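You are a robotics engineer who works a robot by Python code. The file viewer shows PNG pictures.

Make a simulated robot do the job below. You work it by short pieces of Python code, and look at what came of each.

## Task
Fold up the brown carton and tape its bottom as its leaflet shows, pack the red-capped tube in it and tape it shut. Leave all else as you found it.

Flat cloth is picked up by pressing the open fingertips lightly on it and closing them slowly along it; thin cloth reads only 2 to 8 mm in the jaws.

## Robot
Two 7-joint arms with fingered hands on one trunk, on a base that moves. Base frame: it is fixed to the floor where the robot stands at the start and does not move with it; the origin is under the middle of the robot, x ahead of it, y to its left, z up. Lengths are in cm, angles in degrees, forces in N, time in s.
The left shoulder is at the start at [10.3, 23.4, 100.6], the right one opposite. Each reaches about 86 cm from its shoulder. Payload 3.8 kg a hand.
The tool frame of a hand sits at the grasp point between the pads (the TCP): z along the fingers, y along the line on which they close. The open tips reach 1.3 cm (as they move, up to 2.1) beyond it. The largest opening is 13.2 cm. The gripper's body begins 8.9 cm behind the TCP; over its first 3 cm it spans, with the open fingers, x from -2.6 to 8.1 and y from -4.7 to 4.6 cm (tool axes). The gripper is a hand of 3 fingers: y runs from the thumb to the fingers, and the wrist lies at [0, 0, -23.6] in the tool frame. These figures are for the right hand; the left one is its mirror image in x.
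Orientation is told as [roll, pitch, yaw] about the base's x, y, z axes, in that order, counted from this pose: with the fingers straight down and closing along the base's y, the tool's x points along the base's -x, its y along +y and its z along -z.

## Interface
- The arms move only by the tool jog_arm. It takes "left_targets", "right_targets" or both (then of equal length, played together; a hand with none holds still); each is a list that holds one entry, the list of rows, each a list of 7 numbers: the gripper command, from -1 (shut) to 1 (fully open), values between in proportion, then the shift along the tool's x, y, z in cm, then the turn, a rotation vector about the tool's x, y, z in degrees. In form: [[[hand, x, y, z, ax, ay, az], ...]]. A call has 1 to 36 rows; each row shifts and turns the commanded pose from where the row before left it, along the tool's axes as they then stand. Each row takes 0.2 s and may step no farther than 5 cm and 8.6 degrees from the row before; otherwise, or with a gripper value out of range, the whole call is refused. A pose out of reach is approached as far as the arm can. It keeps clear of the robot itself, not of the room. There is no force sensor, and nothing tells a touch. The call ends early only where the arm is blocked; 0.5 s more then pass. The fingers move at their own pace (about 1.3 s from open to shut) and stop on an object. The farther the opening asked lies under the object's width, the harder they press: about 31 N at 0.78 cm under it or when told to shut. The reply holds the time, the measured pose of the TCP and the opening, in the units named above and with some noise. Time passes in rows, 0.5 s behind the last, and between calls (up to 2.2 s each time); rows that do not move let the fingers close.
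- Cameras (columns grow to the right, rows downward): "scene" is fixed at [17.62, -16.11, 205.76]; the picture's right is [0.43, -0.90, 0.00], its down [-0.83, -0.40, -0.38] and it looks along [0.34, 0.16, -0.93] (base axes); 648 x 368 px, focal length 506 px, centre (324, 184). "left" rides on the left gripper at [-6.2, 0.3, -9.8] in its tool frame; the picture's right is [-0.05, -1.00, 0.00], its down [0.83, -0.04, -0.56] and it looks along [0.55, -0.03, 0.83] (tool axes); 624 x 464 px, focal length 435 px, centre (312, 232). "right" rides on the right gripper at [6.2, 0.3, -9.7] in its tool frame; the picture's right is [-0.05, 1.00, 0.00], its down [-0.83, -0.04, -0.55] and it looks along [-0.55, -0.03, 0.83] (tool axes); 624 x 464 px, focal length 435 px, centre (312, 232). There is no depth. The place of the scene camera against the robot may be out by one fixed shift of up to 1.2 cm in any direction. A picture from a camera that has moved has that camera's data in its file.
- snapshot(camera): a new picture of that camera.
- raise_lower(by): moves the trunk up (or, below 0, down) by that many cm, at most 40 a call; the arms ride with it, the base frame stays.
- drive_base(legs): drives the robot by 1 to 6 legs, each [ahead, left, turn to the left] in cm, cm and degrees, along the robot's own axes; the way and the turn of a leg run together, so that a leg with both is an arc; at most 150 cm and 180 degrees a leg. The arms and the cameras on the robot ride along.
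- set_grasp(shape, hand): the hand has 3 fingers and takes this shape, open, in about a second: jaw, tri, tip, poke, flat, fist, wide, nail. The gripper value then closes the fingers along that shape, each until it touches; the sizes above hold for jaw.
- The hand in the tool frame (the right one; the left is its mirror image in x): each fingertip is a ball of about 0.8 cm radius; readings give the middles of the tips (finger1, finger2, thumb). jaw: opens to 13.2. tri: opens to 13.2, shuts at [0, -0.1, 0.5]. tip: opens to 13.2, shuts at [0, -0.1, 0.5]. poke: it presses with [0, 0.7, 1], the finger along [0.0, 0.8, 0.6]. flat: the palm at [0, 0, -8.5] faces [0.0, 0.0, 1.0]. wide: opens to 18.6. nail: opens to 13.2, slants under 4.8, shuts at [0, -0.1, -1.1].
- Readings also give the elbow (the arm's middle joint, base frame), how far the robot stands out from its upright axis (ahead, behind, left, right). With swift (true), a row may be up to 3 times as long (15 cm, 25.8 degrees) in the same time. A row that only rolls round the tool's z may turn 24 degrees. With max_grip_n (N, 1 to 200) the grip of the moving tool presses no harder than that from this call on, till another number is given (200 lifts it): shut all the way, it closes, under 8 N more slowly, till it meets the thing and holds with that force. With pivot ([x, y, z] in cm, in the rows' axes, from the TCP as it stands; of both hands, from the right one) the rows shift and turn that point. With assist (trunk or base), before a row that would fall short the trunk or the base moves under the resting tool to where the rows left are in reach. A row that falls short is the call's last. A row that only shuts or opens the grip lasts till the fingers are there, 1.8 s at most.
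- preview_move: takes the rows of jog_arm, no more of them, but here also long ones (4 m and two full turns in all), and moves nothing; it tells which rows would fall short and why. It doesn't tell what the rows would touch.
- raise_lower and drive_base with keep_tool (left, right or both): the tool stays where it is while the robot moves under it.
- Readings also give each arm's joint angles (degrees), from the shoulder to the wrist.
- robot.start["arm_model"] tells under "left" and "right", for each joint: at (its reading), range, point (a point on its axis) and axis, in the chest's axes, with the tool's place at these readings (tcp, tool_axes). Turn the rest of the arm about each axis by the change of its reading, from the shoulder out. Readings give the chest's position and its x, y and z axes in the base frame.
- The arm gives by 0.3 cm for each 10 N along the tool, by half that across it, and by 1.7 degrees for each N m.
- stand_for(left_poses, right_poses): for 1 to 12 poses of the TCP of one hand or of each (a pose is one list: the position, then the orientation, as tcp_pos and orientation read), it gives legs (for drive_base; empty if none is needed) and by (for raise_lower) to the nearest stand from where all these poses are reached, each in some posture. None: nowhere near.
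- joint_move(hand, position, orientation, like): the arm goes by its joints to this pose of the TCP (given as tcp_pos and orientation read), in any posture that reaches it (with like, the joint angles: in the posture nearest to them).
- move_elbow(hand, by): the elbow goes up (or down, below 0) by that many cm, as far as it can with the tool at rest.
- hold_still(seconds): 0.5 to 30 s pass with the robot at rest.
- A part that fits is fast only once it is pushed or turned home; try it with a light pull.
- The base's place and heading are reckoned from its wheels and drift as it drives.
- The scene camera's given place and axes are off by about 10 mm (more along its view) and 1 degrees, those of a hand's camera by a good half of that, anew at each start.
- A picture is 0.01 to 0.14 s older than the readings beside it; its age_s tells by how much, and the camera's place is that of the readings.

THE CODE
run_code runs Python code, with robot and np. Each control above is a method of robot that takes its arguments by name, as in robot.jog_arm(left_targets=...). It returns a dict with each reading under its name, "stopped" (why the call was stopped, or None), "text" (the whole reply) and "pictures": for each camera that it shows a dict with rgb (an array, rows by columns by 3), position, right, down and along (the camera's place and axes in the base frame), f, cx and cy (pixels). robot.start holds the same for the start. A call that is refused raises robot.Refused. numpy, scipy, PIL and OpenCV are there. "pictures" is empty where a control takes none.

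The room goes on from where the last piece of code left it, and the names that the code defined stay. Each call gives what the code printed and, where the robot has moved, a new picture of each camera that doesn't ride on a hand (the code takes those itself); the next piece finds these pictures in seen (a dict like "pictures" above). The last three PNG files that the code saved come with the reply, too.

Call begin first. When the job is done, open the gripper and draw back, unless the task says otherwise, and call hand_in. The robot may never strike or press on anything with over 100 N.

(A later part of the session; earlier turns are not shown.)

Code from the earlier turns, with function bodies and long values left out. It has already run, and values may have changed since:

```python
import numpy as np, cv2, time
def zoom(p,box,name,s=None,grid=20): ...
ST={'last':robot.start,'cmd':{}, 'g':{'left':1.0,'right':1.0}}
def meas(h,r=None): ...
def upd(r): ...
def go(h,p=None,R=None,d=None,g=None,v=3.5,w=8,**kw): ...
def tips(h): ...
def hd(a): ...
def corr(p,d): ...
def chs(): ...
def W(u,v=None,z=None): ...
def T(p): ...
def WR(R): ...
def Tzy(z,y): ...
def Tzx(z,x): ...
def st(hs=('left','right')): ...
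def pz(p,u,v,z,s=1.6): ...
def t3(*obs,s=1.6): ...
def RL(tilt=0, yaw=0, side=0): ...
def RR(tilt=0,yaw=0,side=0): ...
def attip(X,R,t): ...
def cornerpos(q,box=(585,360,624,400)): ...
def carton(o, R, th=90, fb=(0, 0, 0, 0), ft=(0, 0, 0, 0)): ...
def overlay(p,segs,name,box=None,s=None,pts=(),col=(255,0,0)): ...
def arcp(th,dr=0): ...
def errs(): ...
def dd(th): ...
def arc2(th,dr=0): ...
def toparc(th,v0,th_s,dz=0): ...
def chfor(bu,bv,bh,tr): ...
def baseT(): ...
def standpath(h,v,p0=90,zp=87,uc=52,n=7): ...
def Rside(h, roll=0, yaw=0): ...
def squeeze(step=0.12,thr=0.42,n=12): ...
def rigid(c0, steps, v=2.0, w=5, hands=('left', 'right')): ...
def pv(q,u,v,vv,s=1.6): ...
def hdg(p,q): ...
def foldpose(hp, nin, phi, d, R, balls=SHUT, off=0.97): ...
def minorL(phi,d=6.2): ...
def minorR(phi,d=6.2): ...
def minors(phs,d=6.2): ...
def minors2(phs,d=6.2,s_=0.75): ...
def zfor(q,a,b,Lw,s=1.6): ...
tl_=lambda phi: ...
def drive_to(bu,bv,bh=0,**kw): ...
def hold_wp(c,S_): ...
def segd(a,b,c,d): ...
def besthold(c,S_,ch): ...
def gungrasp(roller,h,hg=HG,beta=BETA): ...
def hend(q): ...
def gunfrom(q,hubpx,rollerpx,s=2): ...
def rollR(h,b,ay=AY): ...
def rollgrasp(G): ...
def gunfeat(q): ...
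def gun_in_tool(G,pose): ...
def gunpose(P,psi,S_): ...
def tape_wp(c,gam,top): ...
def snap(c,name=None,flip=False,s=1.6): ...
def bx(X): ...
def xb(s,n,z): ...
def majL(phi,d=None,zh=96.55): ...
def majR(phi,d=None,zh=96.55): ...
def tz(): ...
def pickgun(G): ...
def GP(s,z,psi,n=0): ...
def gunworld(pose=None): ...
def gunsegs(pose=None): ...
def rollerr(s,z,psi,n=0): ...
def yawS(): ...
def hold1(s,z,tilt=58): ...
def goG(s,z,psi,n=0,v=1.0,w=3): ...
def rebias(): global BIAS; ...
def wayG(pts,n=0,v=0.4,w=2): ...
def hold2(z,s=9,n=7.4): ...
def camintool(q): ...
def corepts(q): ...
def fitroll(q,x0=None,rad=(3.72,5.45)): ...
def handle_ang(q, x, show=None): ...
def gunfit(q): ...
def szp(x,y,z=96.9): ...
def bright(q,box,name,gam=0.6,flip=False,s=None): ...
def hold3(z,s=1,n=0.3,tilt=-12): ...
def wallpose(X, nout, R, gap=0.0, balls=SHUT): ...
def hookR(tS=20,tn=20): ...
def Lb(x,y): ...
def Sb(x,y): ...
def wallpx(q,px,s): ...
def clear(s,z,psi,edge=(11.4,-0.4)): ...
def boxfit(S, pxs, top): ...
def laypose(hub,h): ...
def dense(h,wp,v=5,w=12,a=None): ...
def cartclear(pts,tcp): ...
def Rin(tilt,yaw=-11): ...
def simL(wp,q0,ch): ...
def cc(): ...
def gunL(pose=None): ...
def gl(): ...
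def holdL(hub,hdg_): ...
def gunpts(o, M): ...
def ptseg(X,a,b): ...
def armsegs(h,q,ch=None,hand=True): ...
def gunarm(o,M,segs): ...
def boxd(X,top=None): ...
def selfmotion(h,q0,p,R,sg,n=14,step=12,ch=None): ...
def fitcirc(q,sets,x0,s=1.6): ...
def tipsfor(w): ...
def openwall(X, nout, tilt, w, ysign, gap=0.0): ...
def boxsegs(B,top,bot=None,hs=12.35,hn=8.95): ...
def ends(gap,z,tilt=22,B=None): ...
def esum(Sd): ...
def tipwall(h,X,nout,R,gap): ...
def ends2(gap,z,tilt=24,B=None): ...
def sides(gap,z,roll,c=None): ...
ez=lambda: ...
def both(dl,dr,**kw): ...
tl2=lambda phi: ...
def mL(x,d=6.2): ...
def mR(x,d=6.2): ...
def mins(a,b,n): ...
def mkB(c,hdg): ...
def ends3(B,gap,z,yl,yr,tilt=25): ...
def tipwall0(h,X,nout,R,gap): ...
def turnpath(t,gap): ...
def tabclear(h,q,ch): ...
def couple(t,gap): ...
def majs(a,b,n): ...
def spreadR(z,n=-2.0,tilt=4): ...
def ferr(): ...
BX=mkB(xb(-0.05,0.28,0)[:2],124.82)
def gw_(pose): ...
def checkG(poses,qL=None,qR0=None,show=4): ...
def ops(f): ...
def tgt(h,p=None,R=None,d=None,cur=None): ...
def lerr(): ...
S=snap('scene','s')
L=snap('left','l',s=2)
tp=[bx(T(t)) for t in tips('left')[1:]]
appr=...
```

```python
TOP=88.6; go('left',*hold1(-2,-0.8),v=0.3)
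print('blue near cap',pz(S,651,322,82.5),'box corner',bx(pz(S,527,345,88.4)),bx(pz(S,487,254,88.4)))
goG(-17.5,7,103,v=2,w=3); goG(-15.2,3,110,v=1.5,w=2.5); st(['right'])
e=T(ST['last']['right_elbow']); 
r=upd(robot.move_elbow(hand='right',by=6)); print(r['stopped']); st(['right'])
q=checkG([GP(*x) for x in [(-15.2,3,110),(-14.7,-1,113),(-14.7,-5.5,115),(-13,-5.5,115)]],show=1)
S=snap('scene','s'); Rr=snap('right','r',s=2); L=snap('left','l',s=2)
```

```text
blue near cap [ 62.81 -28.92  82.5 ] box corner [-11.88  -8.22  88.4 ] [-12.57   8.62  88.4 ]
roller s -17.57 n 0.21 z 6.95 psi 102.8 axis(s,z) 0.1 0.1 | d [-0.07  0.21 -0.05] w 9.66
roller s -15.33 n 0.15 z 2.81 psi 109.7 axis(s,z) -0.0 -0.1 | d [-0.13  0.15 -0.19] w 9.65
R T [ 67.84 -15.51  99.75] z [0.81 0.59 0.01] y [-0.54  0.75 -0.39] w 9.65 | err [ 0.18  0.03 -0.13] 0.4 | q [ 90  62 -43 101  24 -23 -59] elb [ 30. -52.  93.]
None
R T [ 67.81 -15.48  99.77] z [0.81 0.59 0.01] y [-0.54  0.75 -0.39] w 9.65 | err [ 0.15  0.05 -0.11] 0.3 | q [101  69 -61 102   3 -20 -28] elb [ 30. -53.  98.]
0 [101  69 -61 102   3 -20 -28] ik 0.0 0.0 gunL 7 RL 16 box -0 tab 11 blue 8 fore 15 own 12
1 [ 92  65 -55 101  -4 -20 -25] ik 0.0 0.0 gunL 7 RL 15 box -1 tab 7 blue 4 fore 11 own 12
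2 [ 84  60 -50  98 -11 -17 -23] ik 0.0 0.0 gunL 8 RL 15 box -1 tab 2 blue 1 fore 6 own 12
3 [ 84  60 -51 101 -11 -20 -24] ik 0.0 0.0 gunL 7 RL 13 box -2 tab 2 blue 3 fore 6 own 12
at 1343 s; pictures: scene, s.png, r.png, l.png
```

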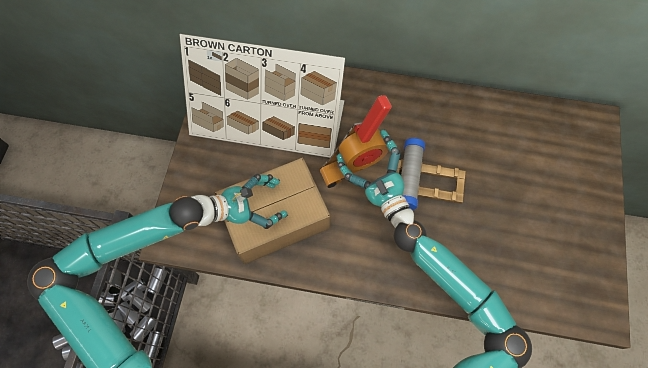

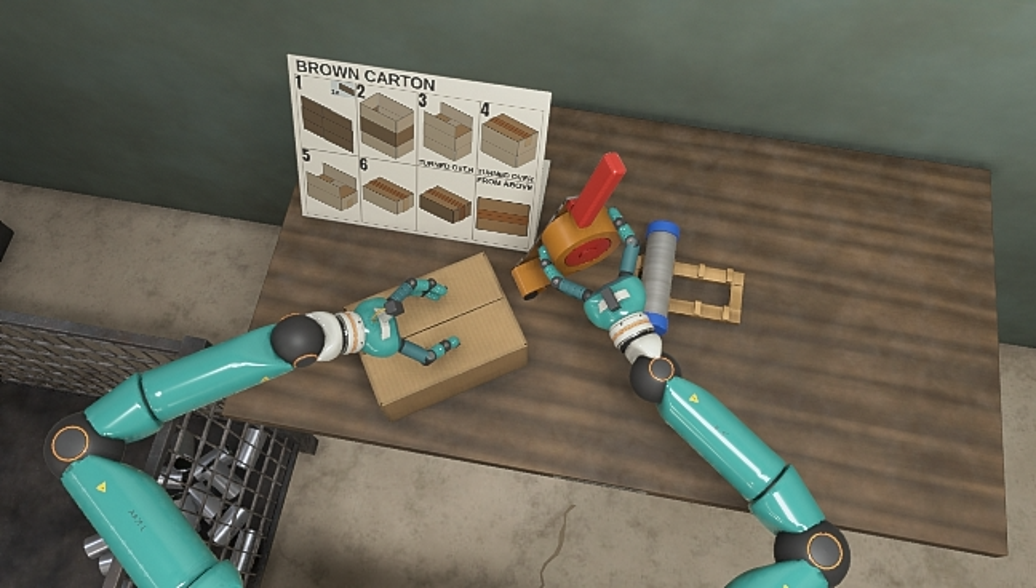

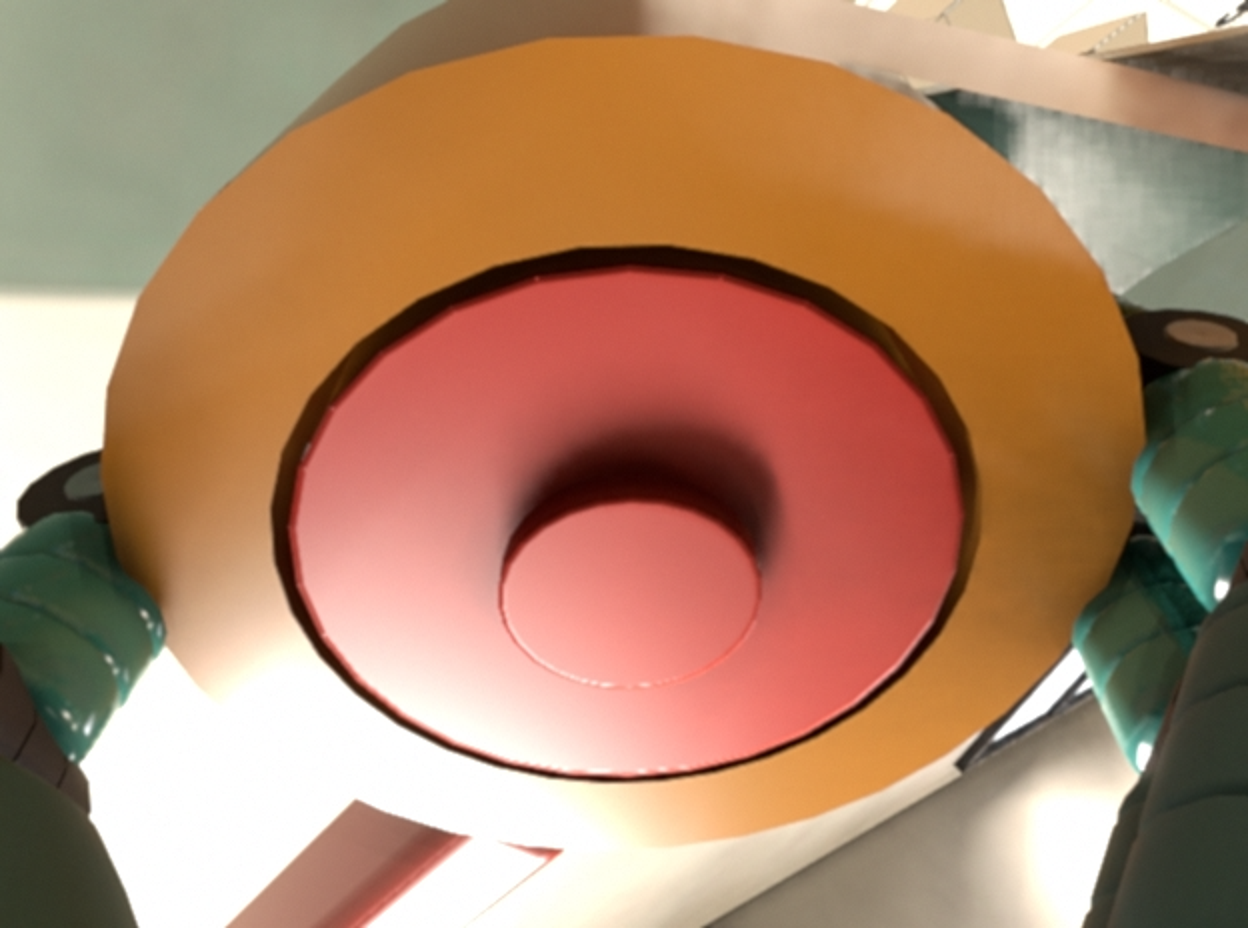

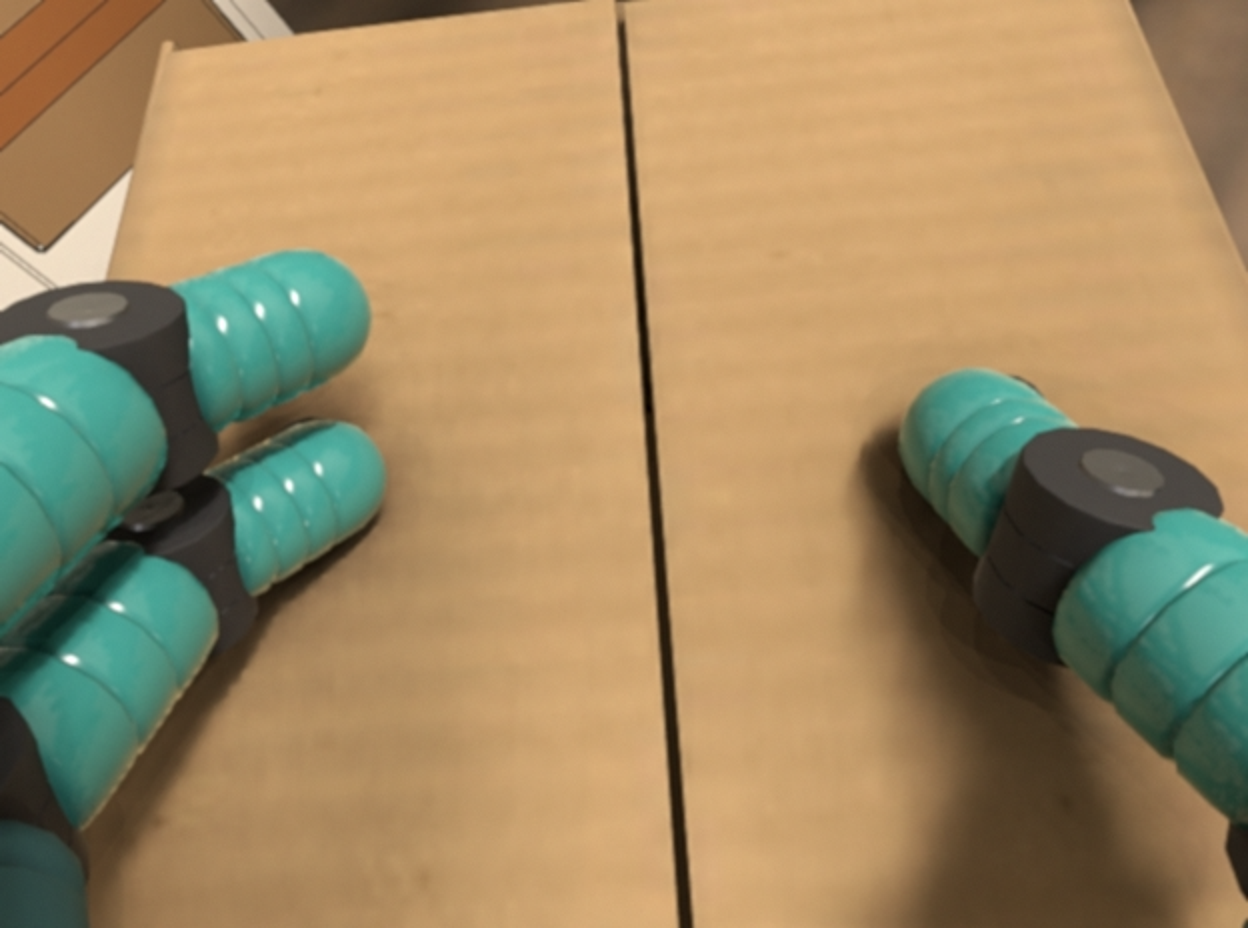

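```python
o,M=gunworld()
segs=boxsegs(BX,TOP,78.1)+[(o-M[:,2]*2.4,o+M[:,2]*2.4),(o,o+M[:,0]*10)]
overlay(S,segs,'so.png',box=(280,130,400,230))
print(bx(pz(S,530,296,o[2])),bx(o-M[:,2]*2.5), bx(pz(S,501,297,88.6)))
```

```text
[-15.25  -2.12  91.43] [-15.29  -2.35  91.43] [-11.51   0.72  88.6 ]
at 1343 s; pictures: so.png
```

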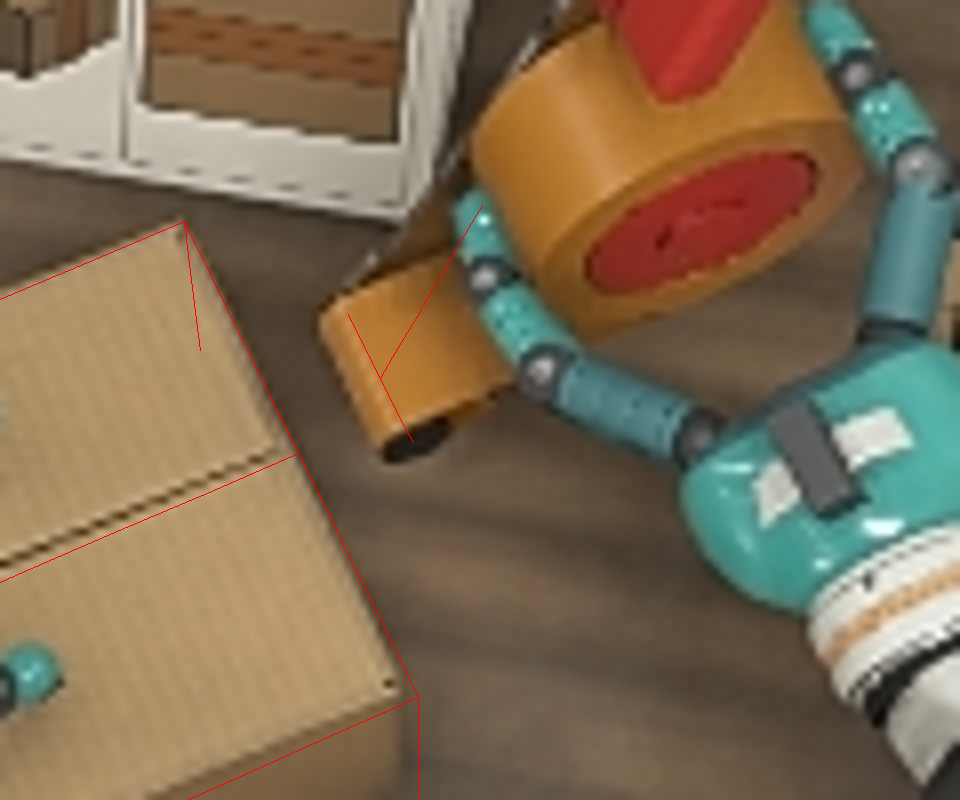

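```python
goG(-14.7,-1,112,v=1,w=1.5); st(['right'])
goG(-14.6,-3.5,113.5,v=0.7,w=1.5); goG(-14.6,-5.5,114.5,v=0.5,w=1.5); st(['right'])
print('fore',tabclear('right',np.array(ST['last']['right_joint angles']),None))
S=snap('scene','s'); zoom(S,(290,130,450,250),'sz.png')
```

```text
roller s -14.82 n -0.08 z -1.25 psi 111.8 axis(s,z) 0.2 0.1 | d [-0.12 -0.08 -0.25] w 9.65
R T [ 67.53 -15.46  95.34] z [0.81 0.59 0.02] y [-0.55  0.76 -0.35] w 9.65 | err [-0.01 -0.11 -0.21] 0.3 | q [ 92  65 -55 101  -4 -20 -26] elb [ 30. -52.  94.]
roller s -14.85 n 0.20 z -3.64 psi 113.2 axis(s,z) 0.1 0.2 | d [-0.25  0.2  -0.14] w 9.65
roller s -14.61 n -0.16 z -5.67 psi 114.3 axis(s,z) -0.0 0.2 | d [-0.01 -0.16 -0.17] w 9.66
R T [ 67.51 -15.64  90.49] z [0.81 0.59 0.02] y [-0.55  0.77 -0.31] w 9.66 | err [-0.16 -0.09 -0.13] 0.3 | q [ 83  60 -49  99 -11 -17 -25] elb [ 28. -52.  89.]
fore 5.9417332356998145
at 1347 s; pictures: scene, s.png, sz.png
```

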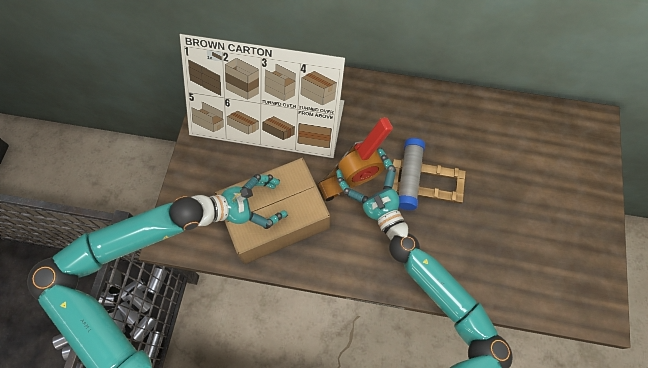

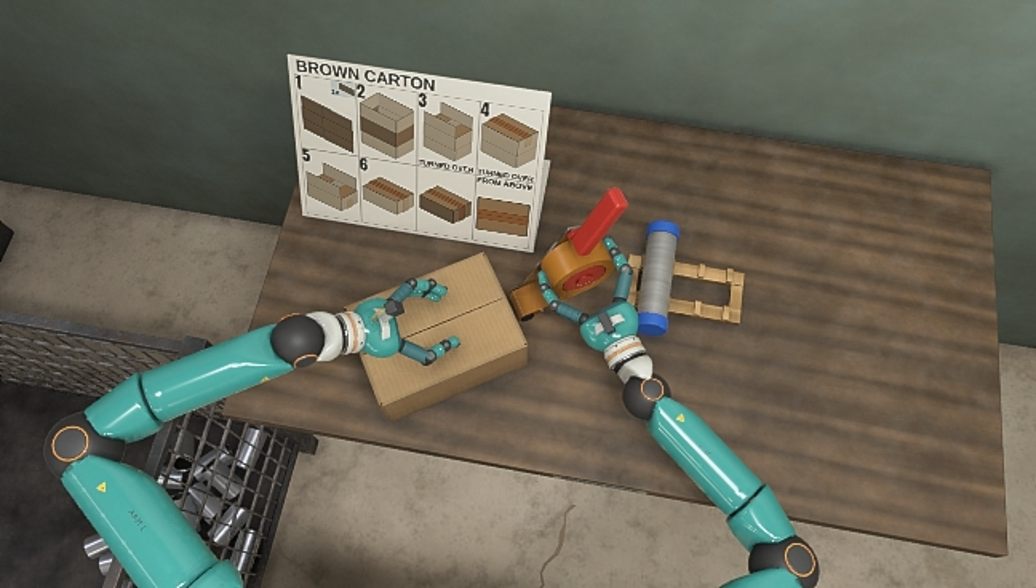

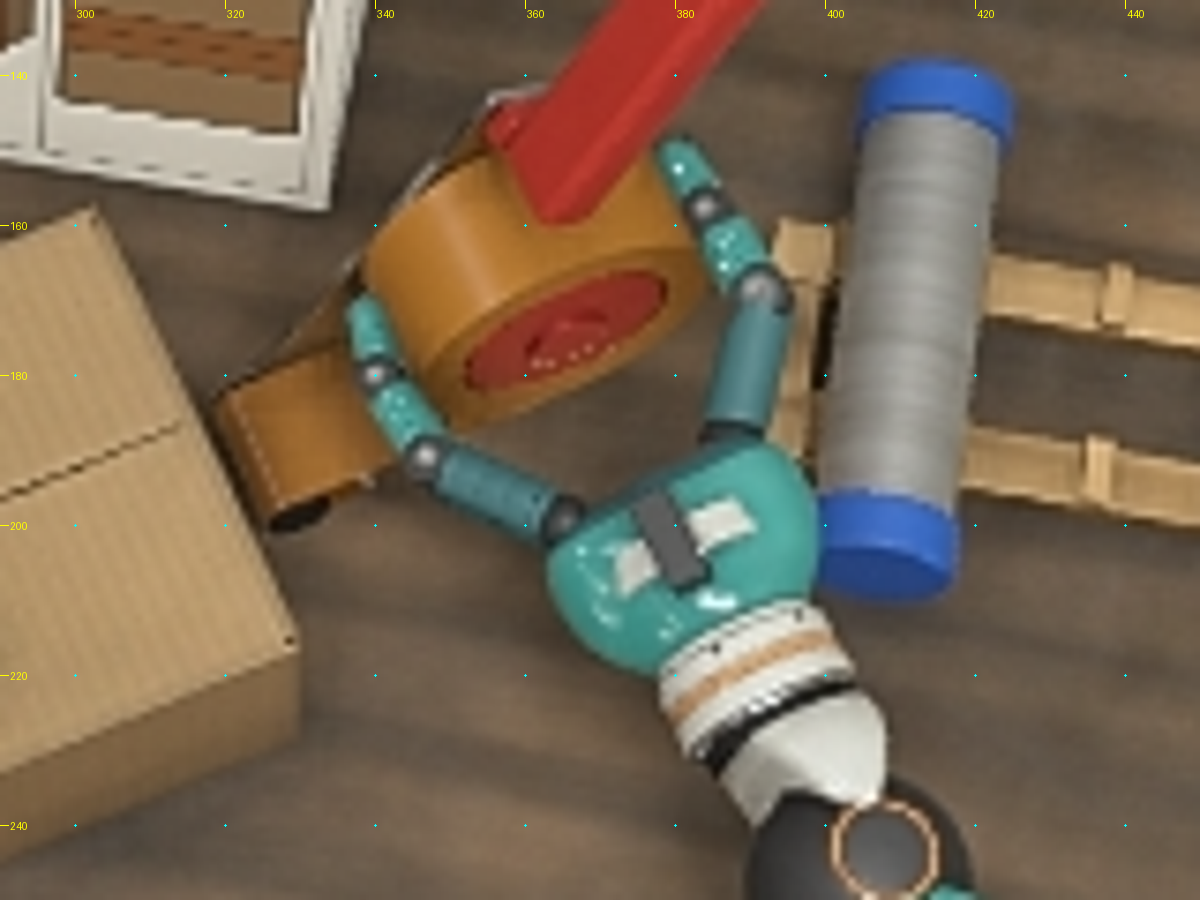

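```python
for s_ in (-14.1,-13.8,-13.5,-13.2,-12.9):
    goG(s_,-5.4,116.5,v=0.3,w=1); print('   left',lerr())
Rr=snap('right','r',s=2); f=gunfit(Rr); S=snap('scene','s'); zoom(S,(290,150,370,230),'sz.png')
```

```text
roller s -14.24 n -0.02 z -5.50 psi 116.2 axis(s,z) 0.2 -0.0 | d [-0.14 -0.02 -0.1 ] w 9.66
   left [ 0.02 -0.06  0.79]
roller s -13.94 n -0.18 z -5.59 psi 116.2 axis(s,z) 0.2 -0.0 | d [-0.14 -0.18 -0.19] w 9.66
   left [-0.   -0.06  0.77]
roller s -13.69 n -0.01 z -5.61 psi 116.2 axis(s,z) 0.1 -0.0 | d [-0.19 -0.01 -0.21] w 9.66
   left [ 0.   -0.08  0.77]
roller s -13.50 n -0.02 z -5.62 psi 116.0 axis(s,z) 0.3 -0.0 | d [-0.3  -0.02 -0.22] w 9.67
   left [ 0.02 -0.07  0.79]
roller s -13.37 n 0.10 z -5.74 psi 115.7 axis(s,z) -0.0 -0.0 | d [-0.47  0.1  -0.34] w 9.6
   left [-0.01 -0.09  0.77]
roll [-0.06  0.09 -0.37] tilt [ 0.61 -0.88] ang 232.8 q 1.74 res 0.023
at 1351 s; pictures: scene, r.png, s.png, sz.png
```

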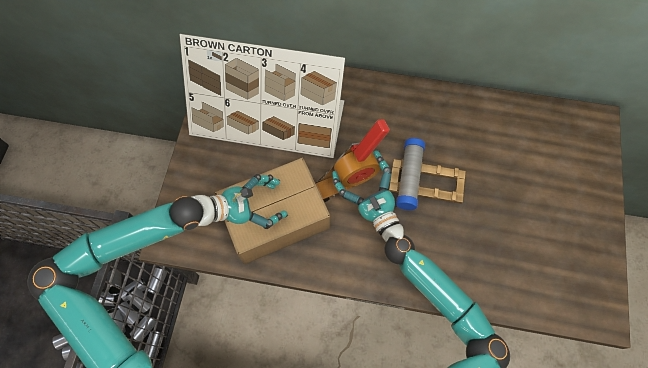

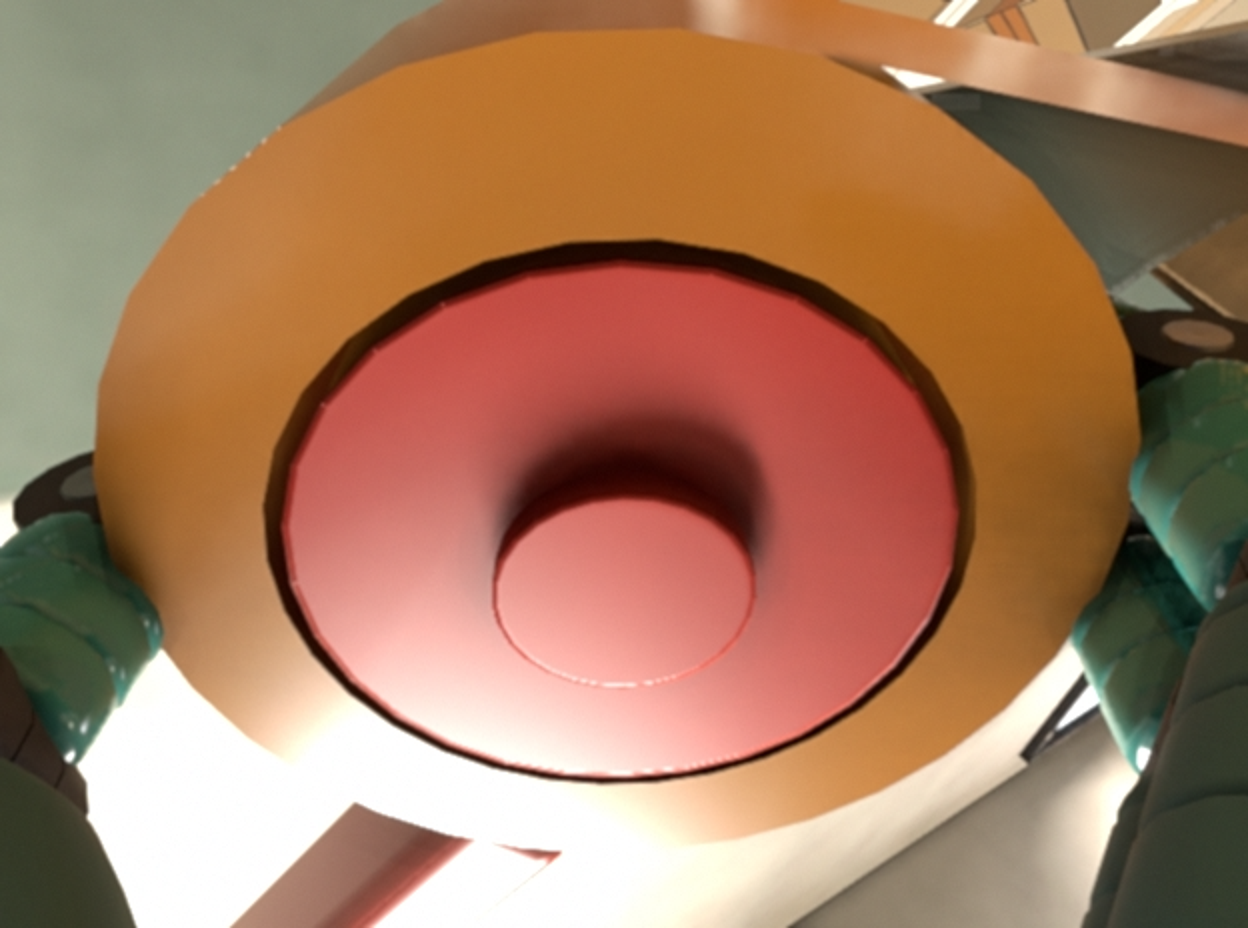

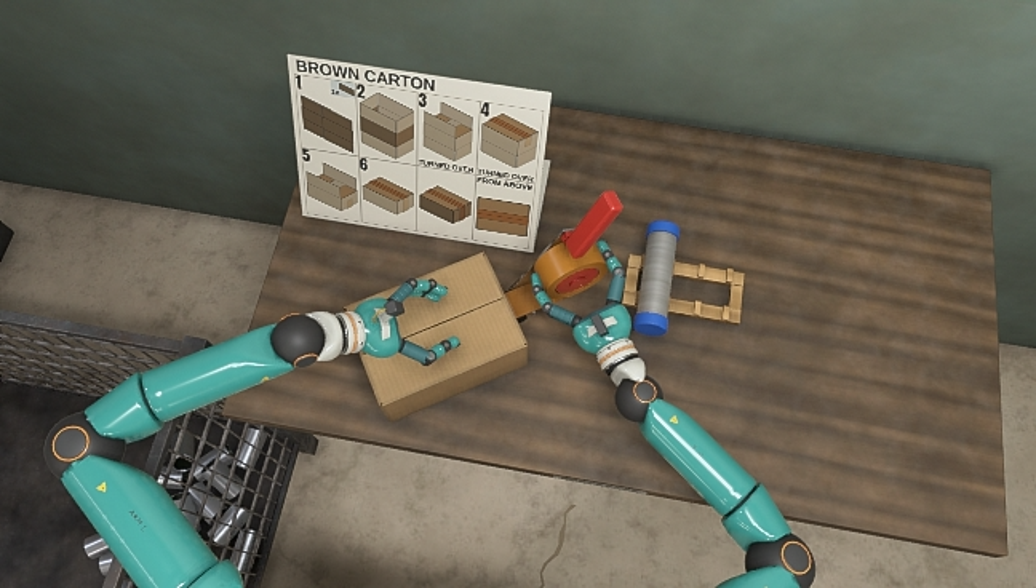

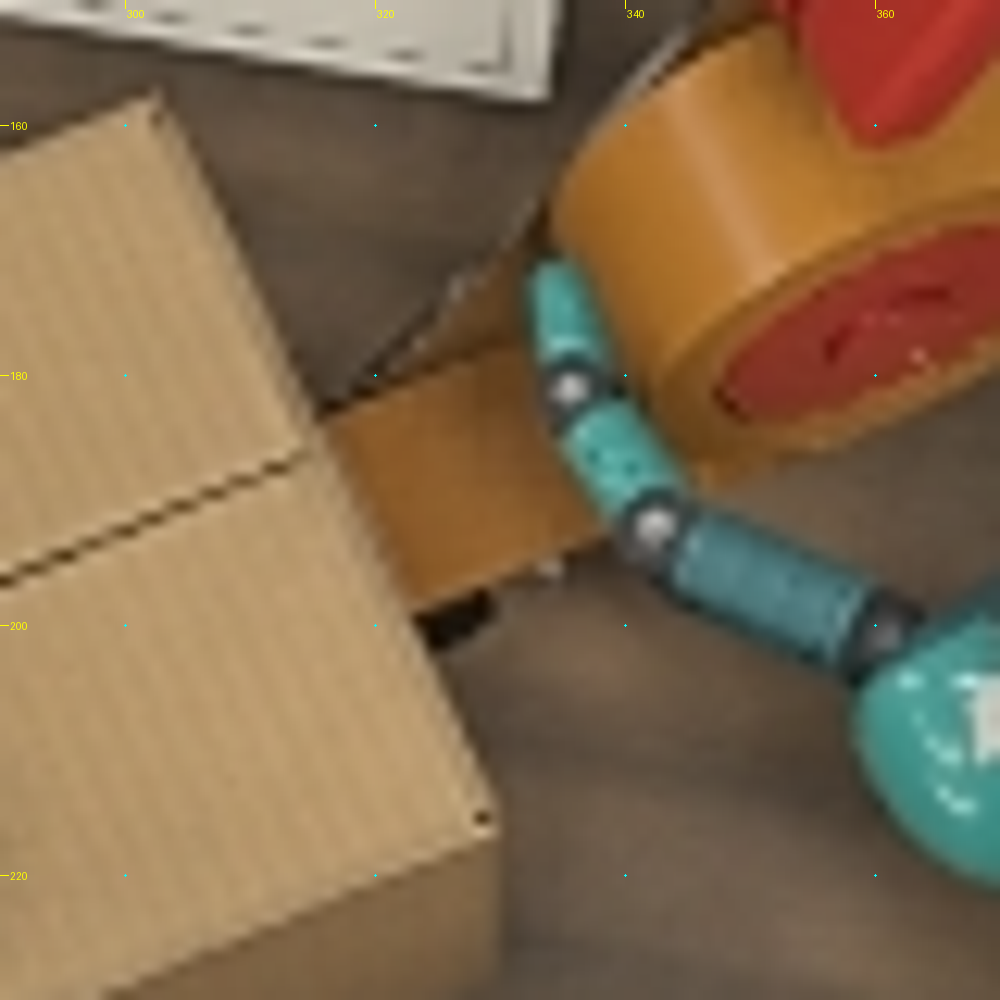

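```python
goG(-12.75,-5.4,116.5,v=0.2,w=1); upd(robot.hold_still(seconds=0.6))
for z in (-4,-2.5,-1.0):
    goG(-12.75,z,np.interp(z,[-5.4,-1],[116.5,113.5]),v=0.35,w=1)
wayG([(-13.1,0.6,112),(-12.75,1.4,106)],v=0.3,w=1.5)
st(); S=snap('scene','s'); zoom(S,(290,150,370,230),'sz.png'); L=snap('left','l',s=2)
```

```text
roller s -13.31 n -0.02 z -5.63 psi 115.5 axis(s,z) -0.0 0.0 | d [-0.56 -0.02 -0.23] w 9.59
roller s -13.25 n -0.07 z -4.48 psi 114.4 axis(s,z) -0.2 -0.2 | d [-0.5  -0.07 -0.48] w 9.55
roller s -13.36 n 0.05 z -2.86 psi 113.3 axis(s,z) 0.0 -0.2 | d [-0.61  0.05 -0.36] w 9.55
roller s -13.18 n 0.19 z -1.48 psi 112.2 axis(s,z) 0.1 0.2 | d [-0.43  0.19 -0.48] w 9.55
roller s -12.86 n 0.11 z 1.29 psi 106.0 axis(s,z) -0.2 -0.1 | d [-0.11  0.11 -0.11] w 9.56
L T [54.46  2.89 90.14] z [ 0.49 -0.7  -0.52] y [0.85 0.5  0.12] w 6.42 | err [-0.05 -0.02  0.78] 0.9 | q [ 103   86  -65  115  -81   29 -101] elb [ 23.  42. 103.]
R T [ 66.06 -13.05  98.81] z [0.81 0.59 0.01] y [-0.52  0.73 -0.45] w 9.56 | err [ 0.14 -0.03 -0.11] 0.2 | q [101  67 -62 106   0 -26 -31] elb [ 30. -52.  98.]
at 1359 s; pictures: scene, s.png, sz.png, l.png
```

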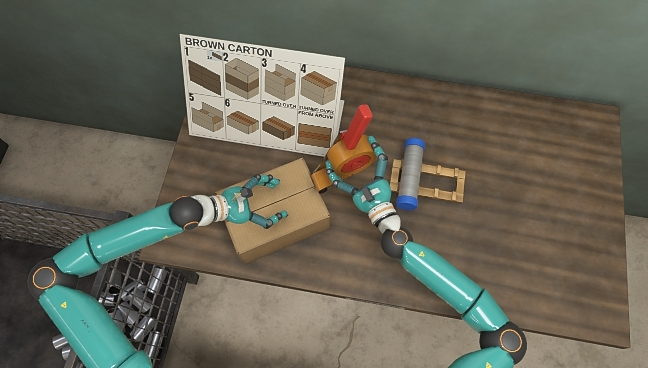

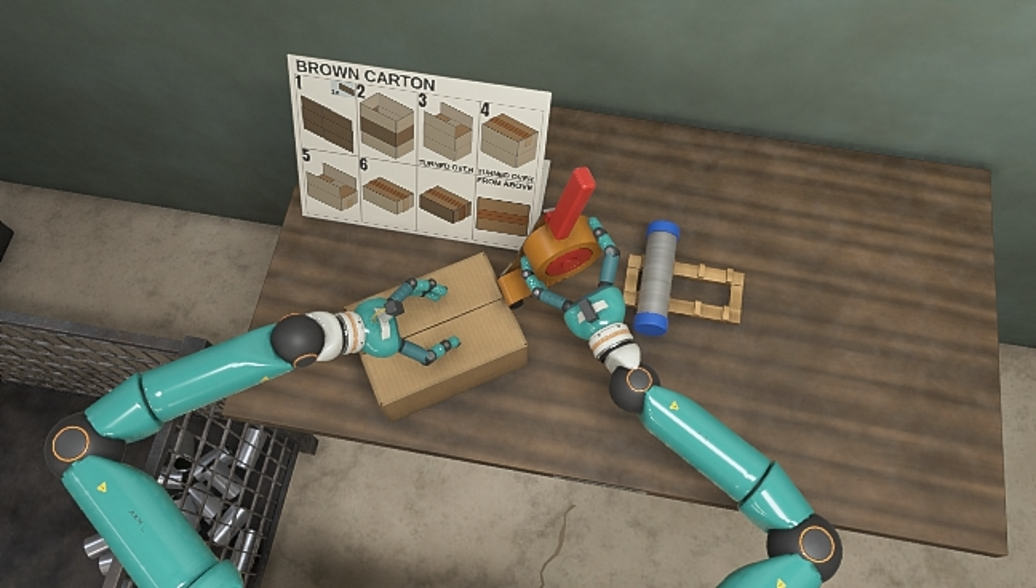

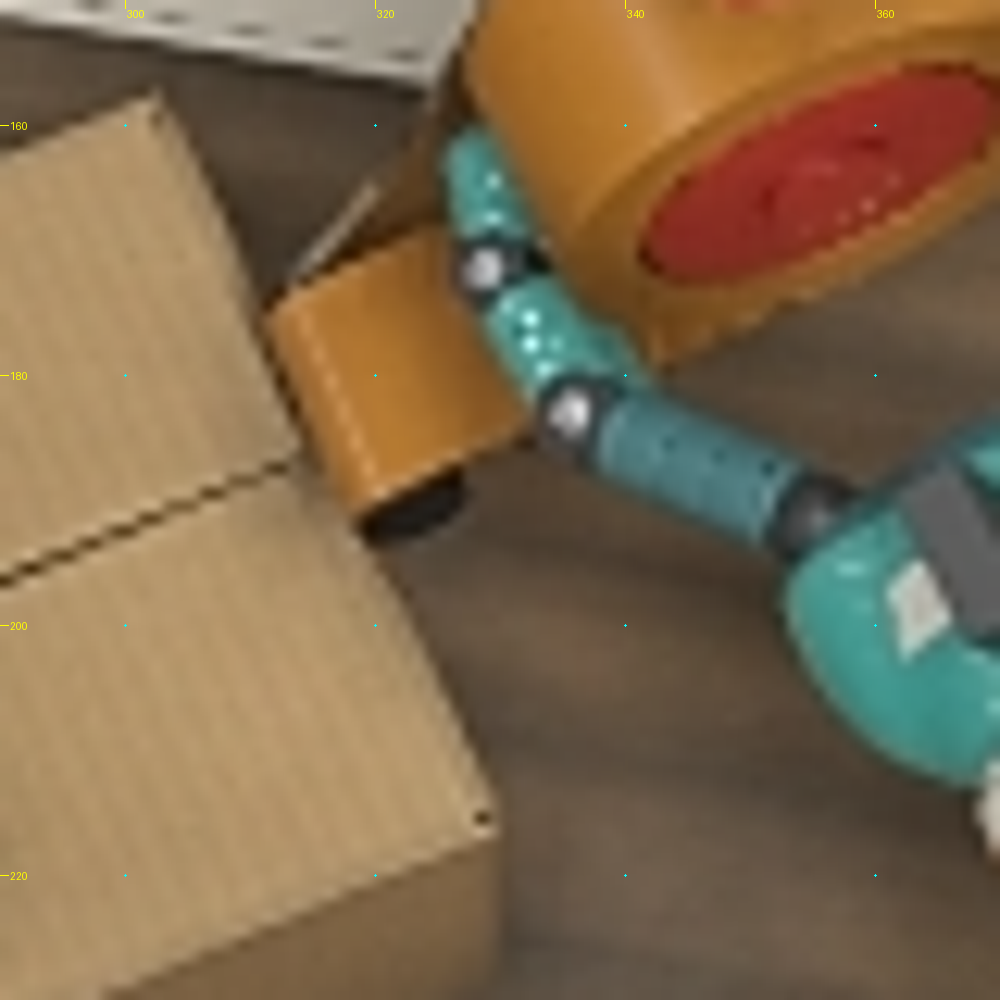

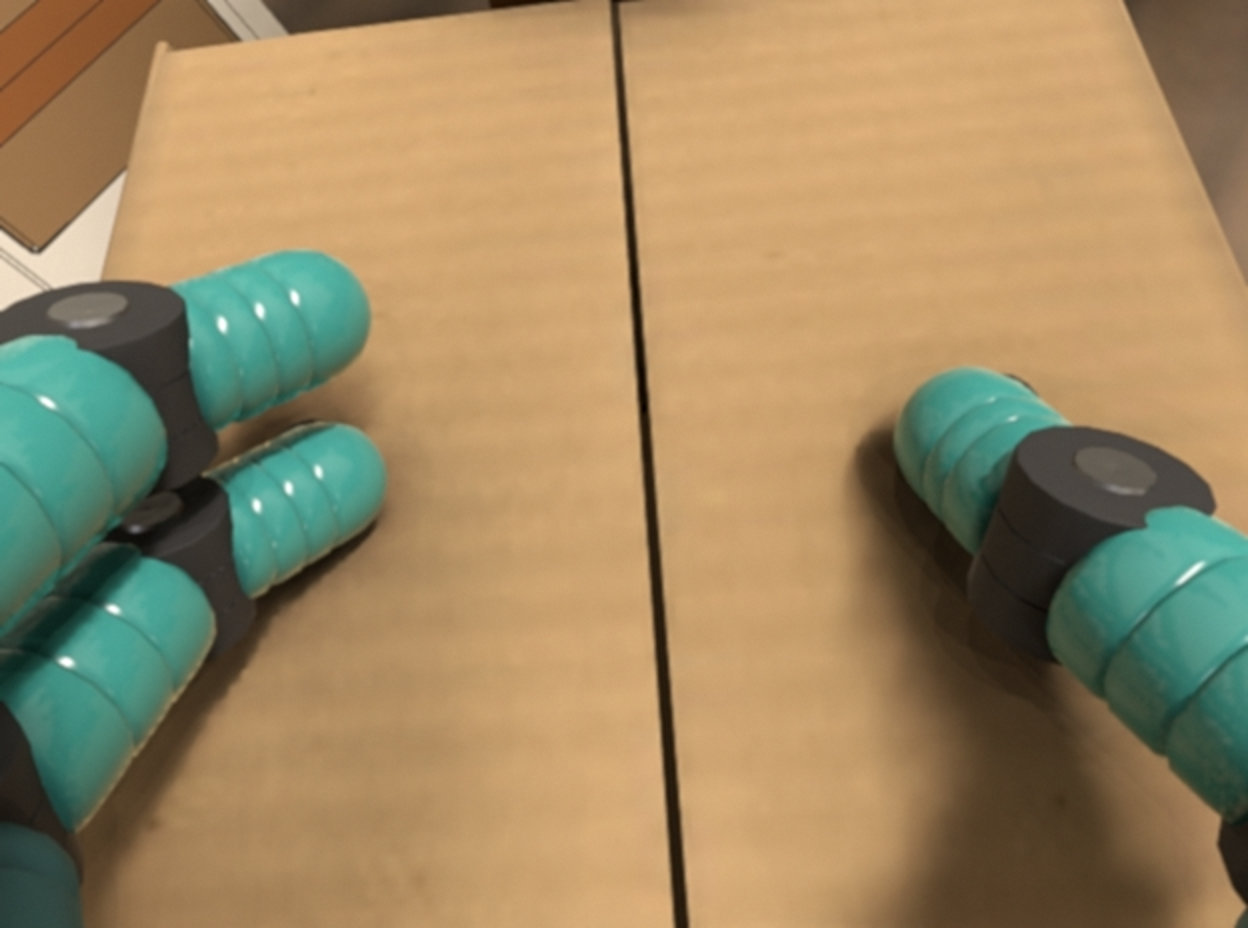

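```python
wayG([(-12.0,1.55,101),(-11.2,1.5,96)],v=0.4,w=2)
for z in (1.2,0.95,0.7):
    goG(-11.2,z,95,v=0.25,w=1)
Rr=snap('right','r',s=2); f=gunfit(Rr)
L=snap('left','l',s=2)
```

```text
roller s -11.19 n 0.31 z 1.42 psi 96.1 axis(s,z) -0.2 0.1 | d [ 0.01  0.31 -0.08] w 9.56
roller s -11.09 n 0.13 z 1.05 psi 94.9 axis(s,z) -0.1 -0.3 | d [ 0.11  0.13 -0.15] w 9.56
roller s -11.14 n 0.02 z 0.95 psi 94.9 axis(s,z) -0.1 -0.2 | d [ 0.06  0.02 -0.  ] w 9.56
roller s -11.16 n 0.09 z 0.85 psi 95.0 axis(s,z) -0.2 -0.1 | d [0.04 0.09 0.15] w 9.56
roll [ 0.13  0.18 -0.07] tilt [ 1.19 -1.16] ang 223.3 q 2.00 res 0.035
at 1364 s; pictures: scene, r.png, l.png
```

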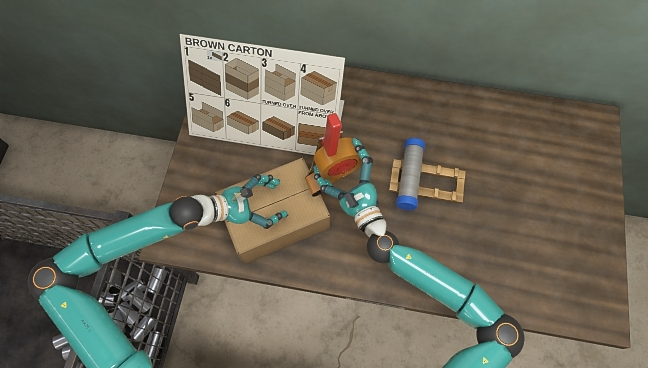

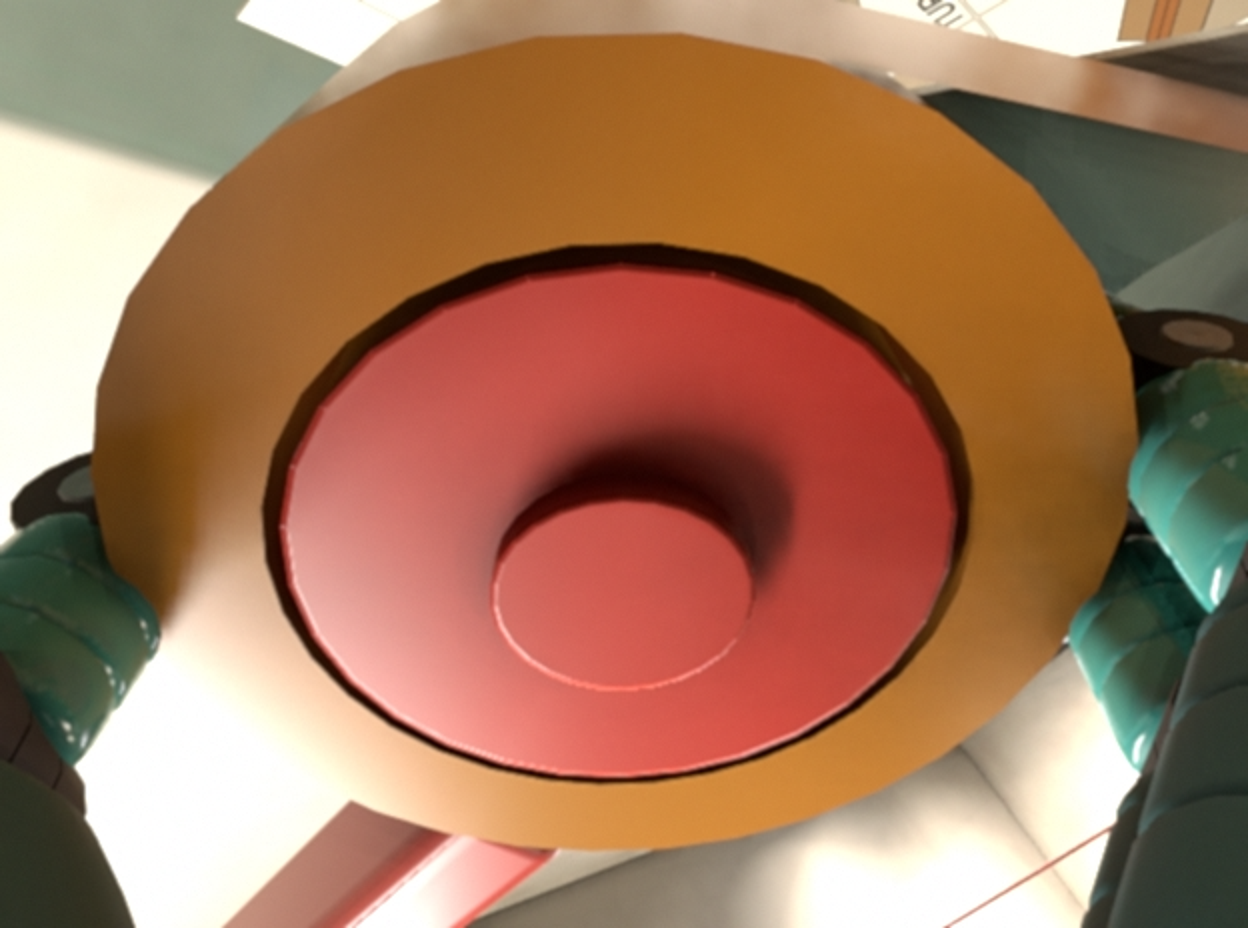

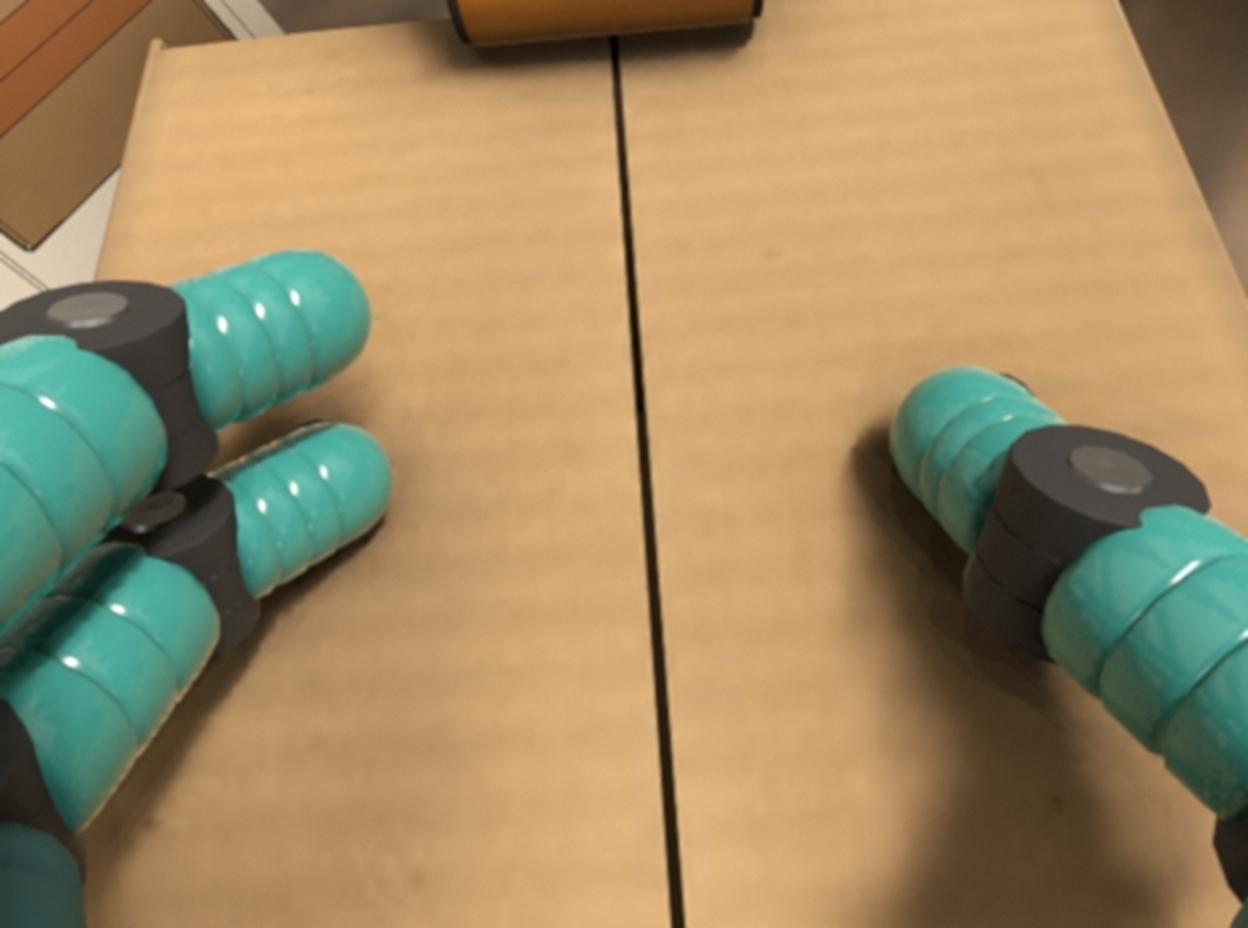

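```python
goG(-11.2,0.6,95,v=0.2,w=1)
wayG([(-9.5,0.6,91),(-7.7,0.6,87)],v=0.35,w=1.5); print(lerr())
S=snap('scene','s'); zoom(S,(270,140,370,230),'sz.png'); L=snap('left','l',s=2)
```

```text
roller s -11.10 n 0.10 z 0.76 psi 95.2 axis(s,z) -0.3 0.0 | d [0.1  0.1  0.16] w 9.55
roller s -7.52 n 0.19 z 0.72 psi 87.6 axis(s,z) 0.0 0.2 | d [0.18 0.19 0.12] w 9.52
[ 0.05 -0.16  0.77]
at 1368 s; pictures: scene, s.png, sz.png, l.png
```

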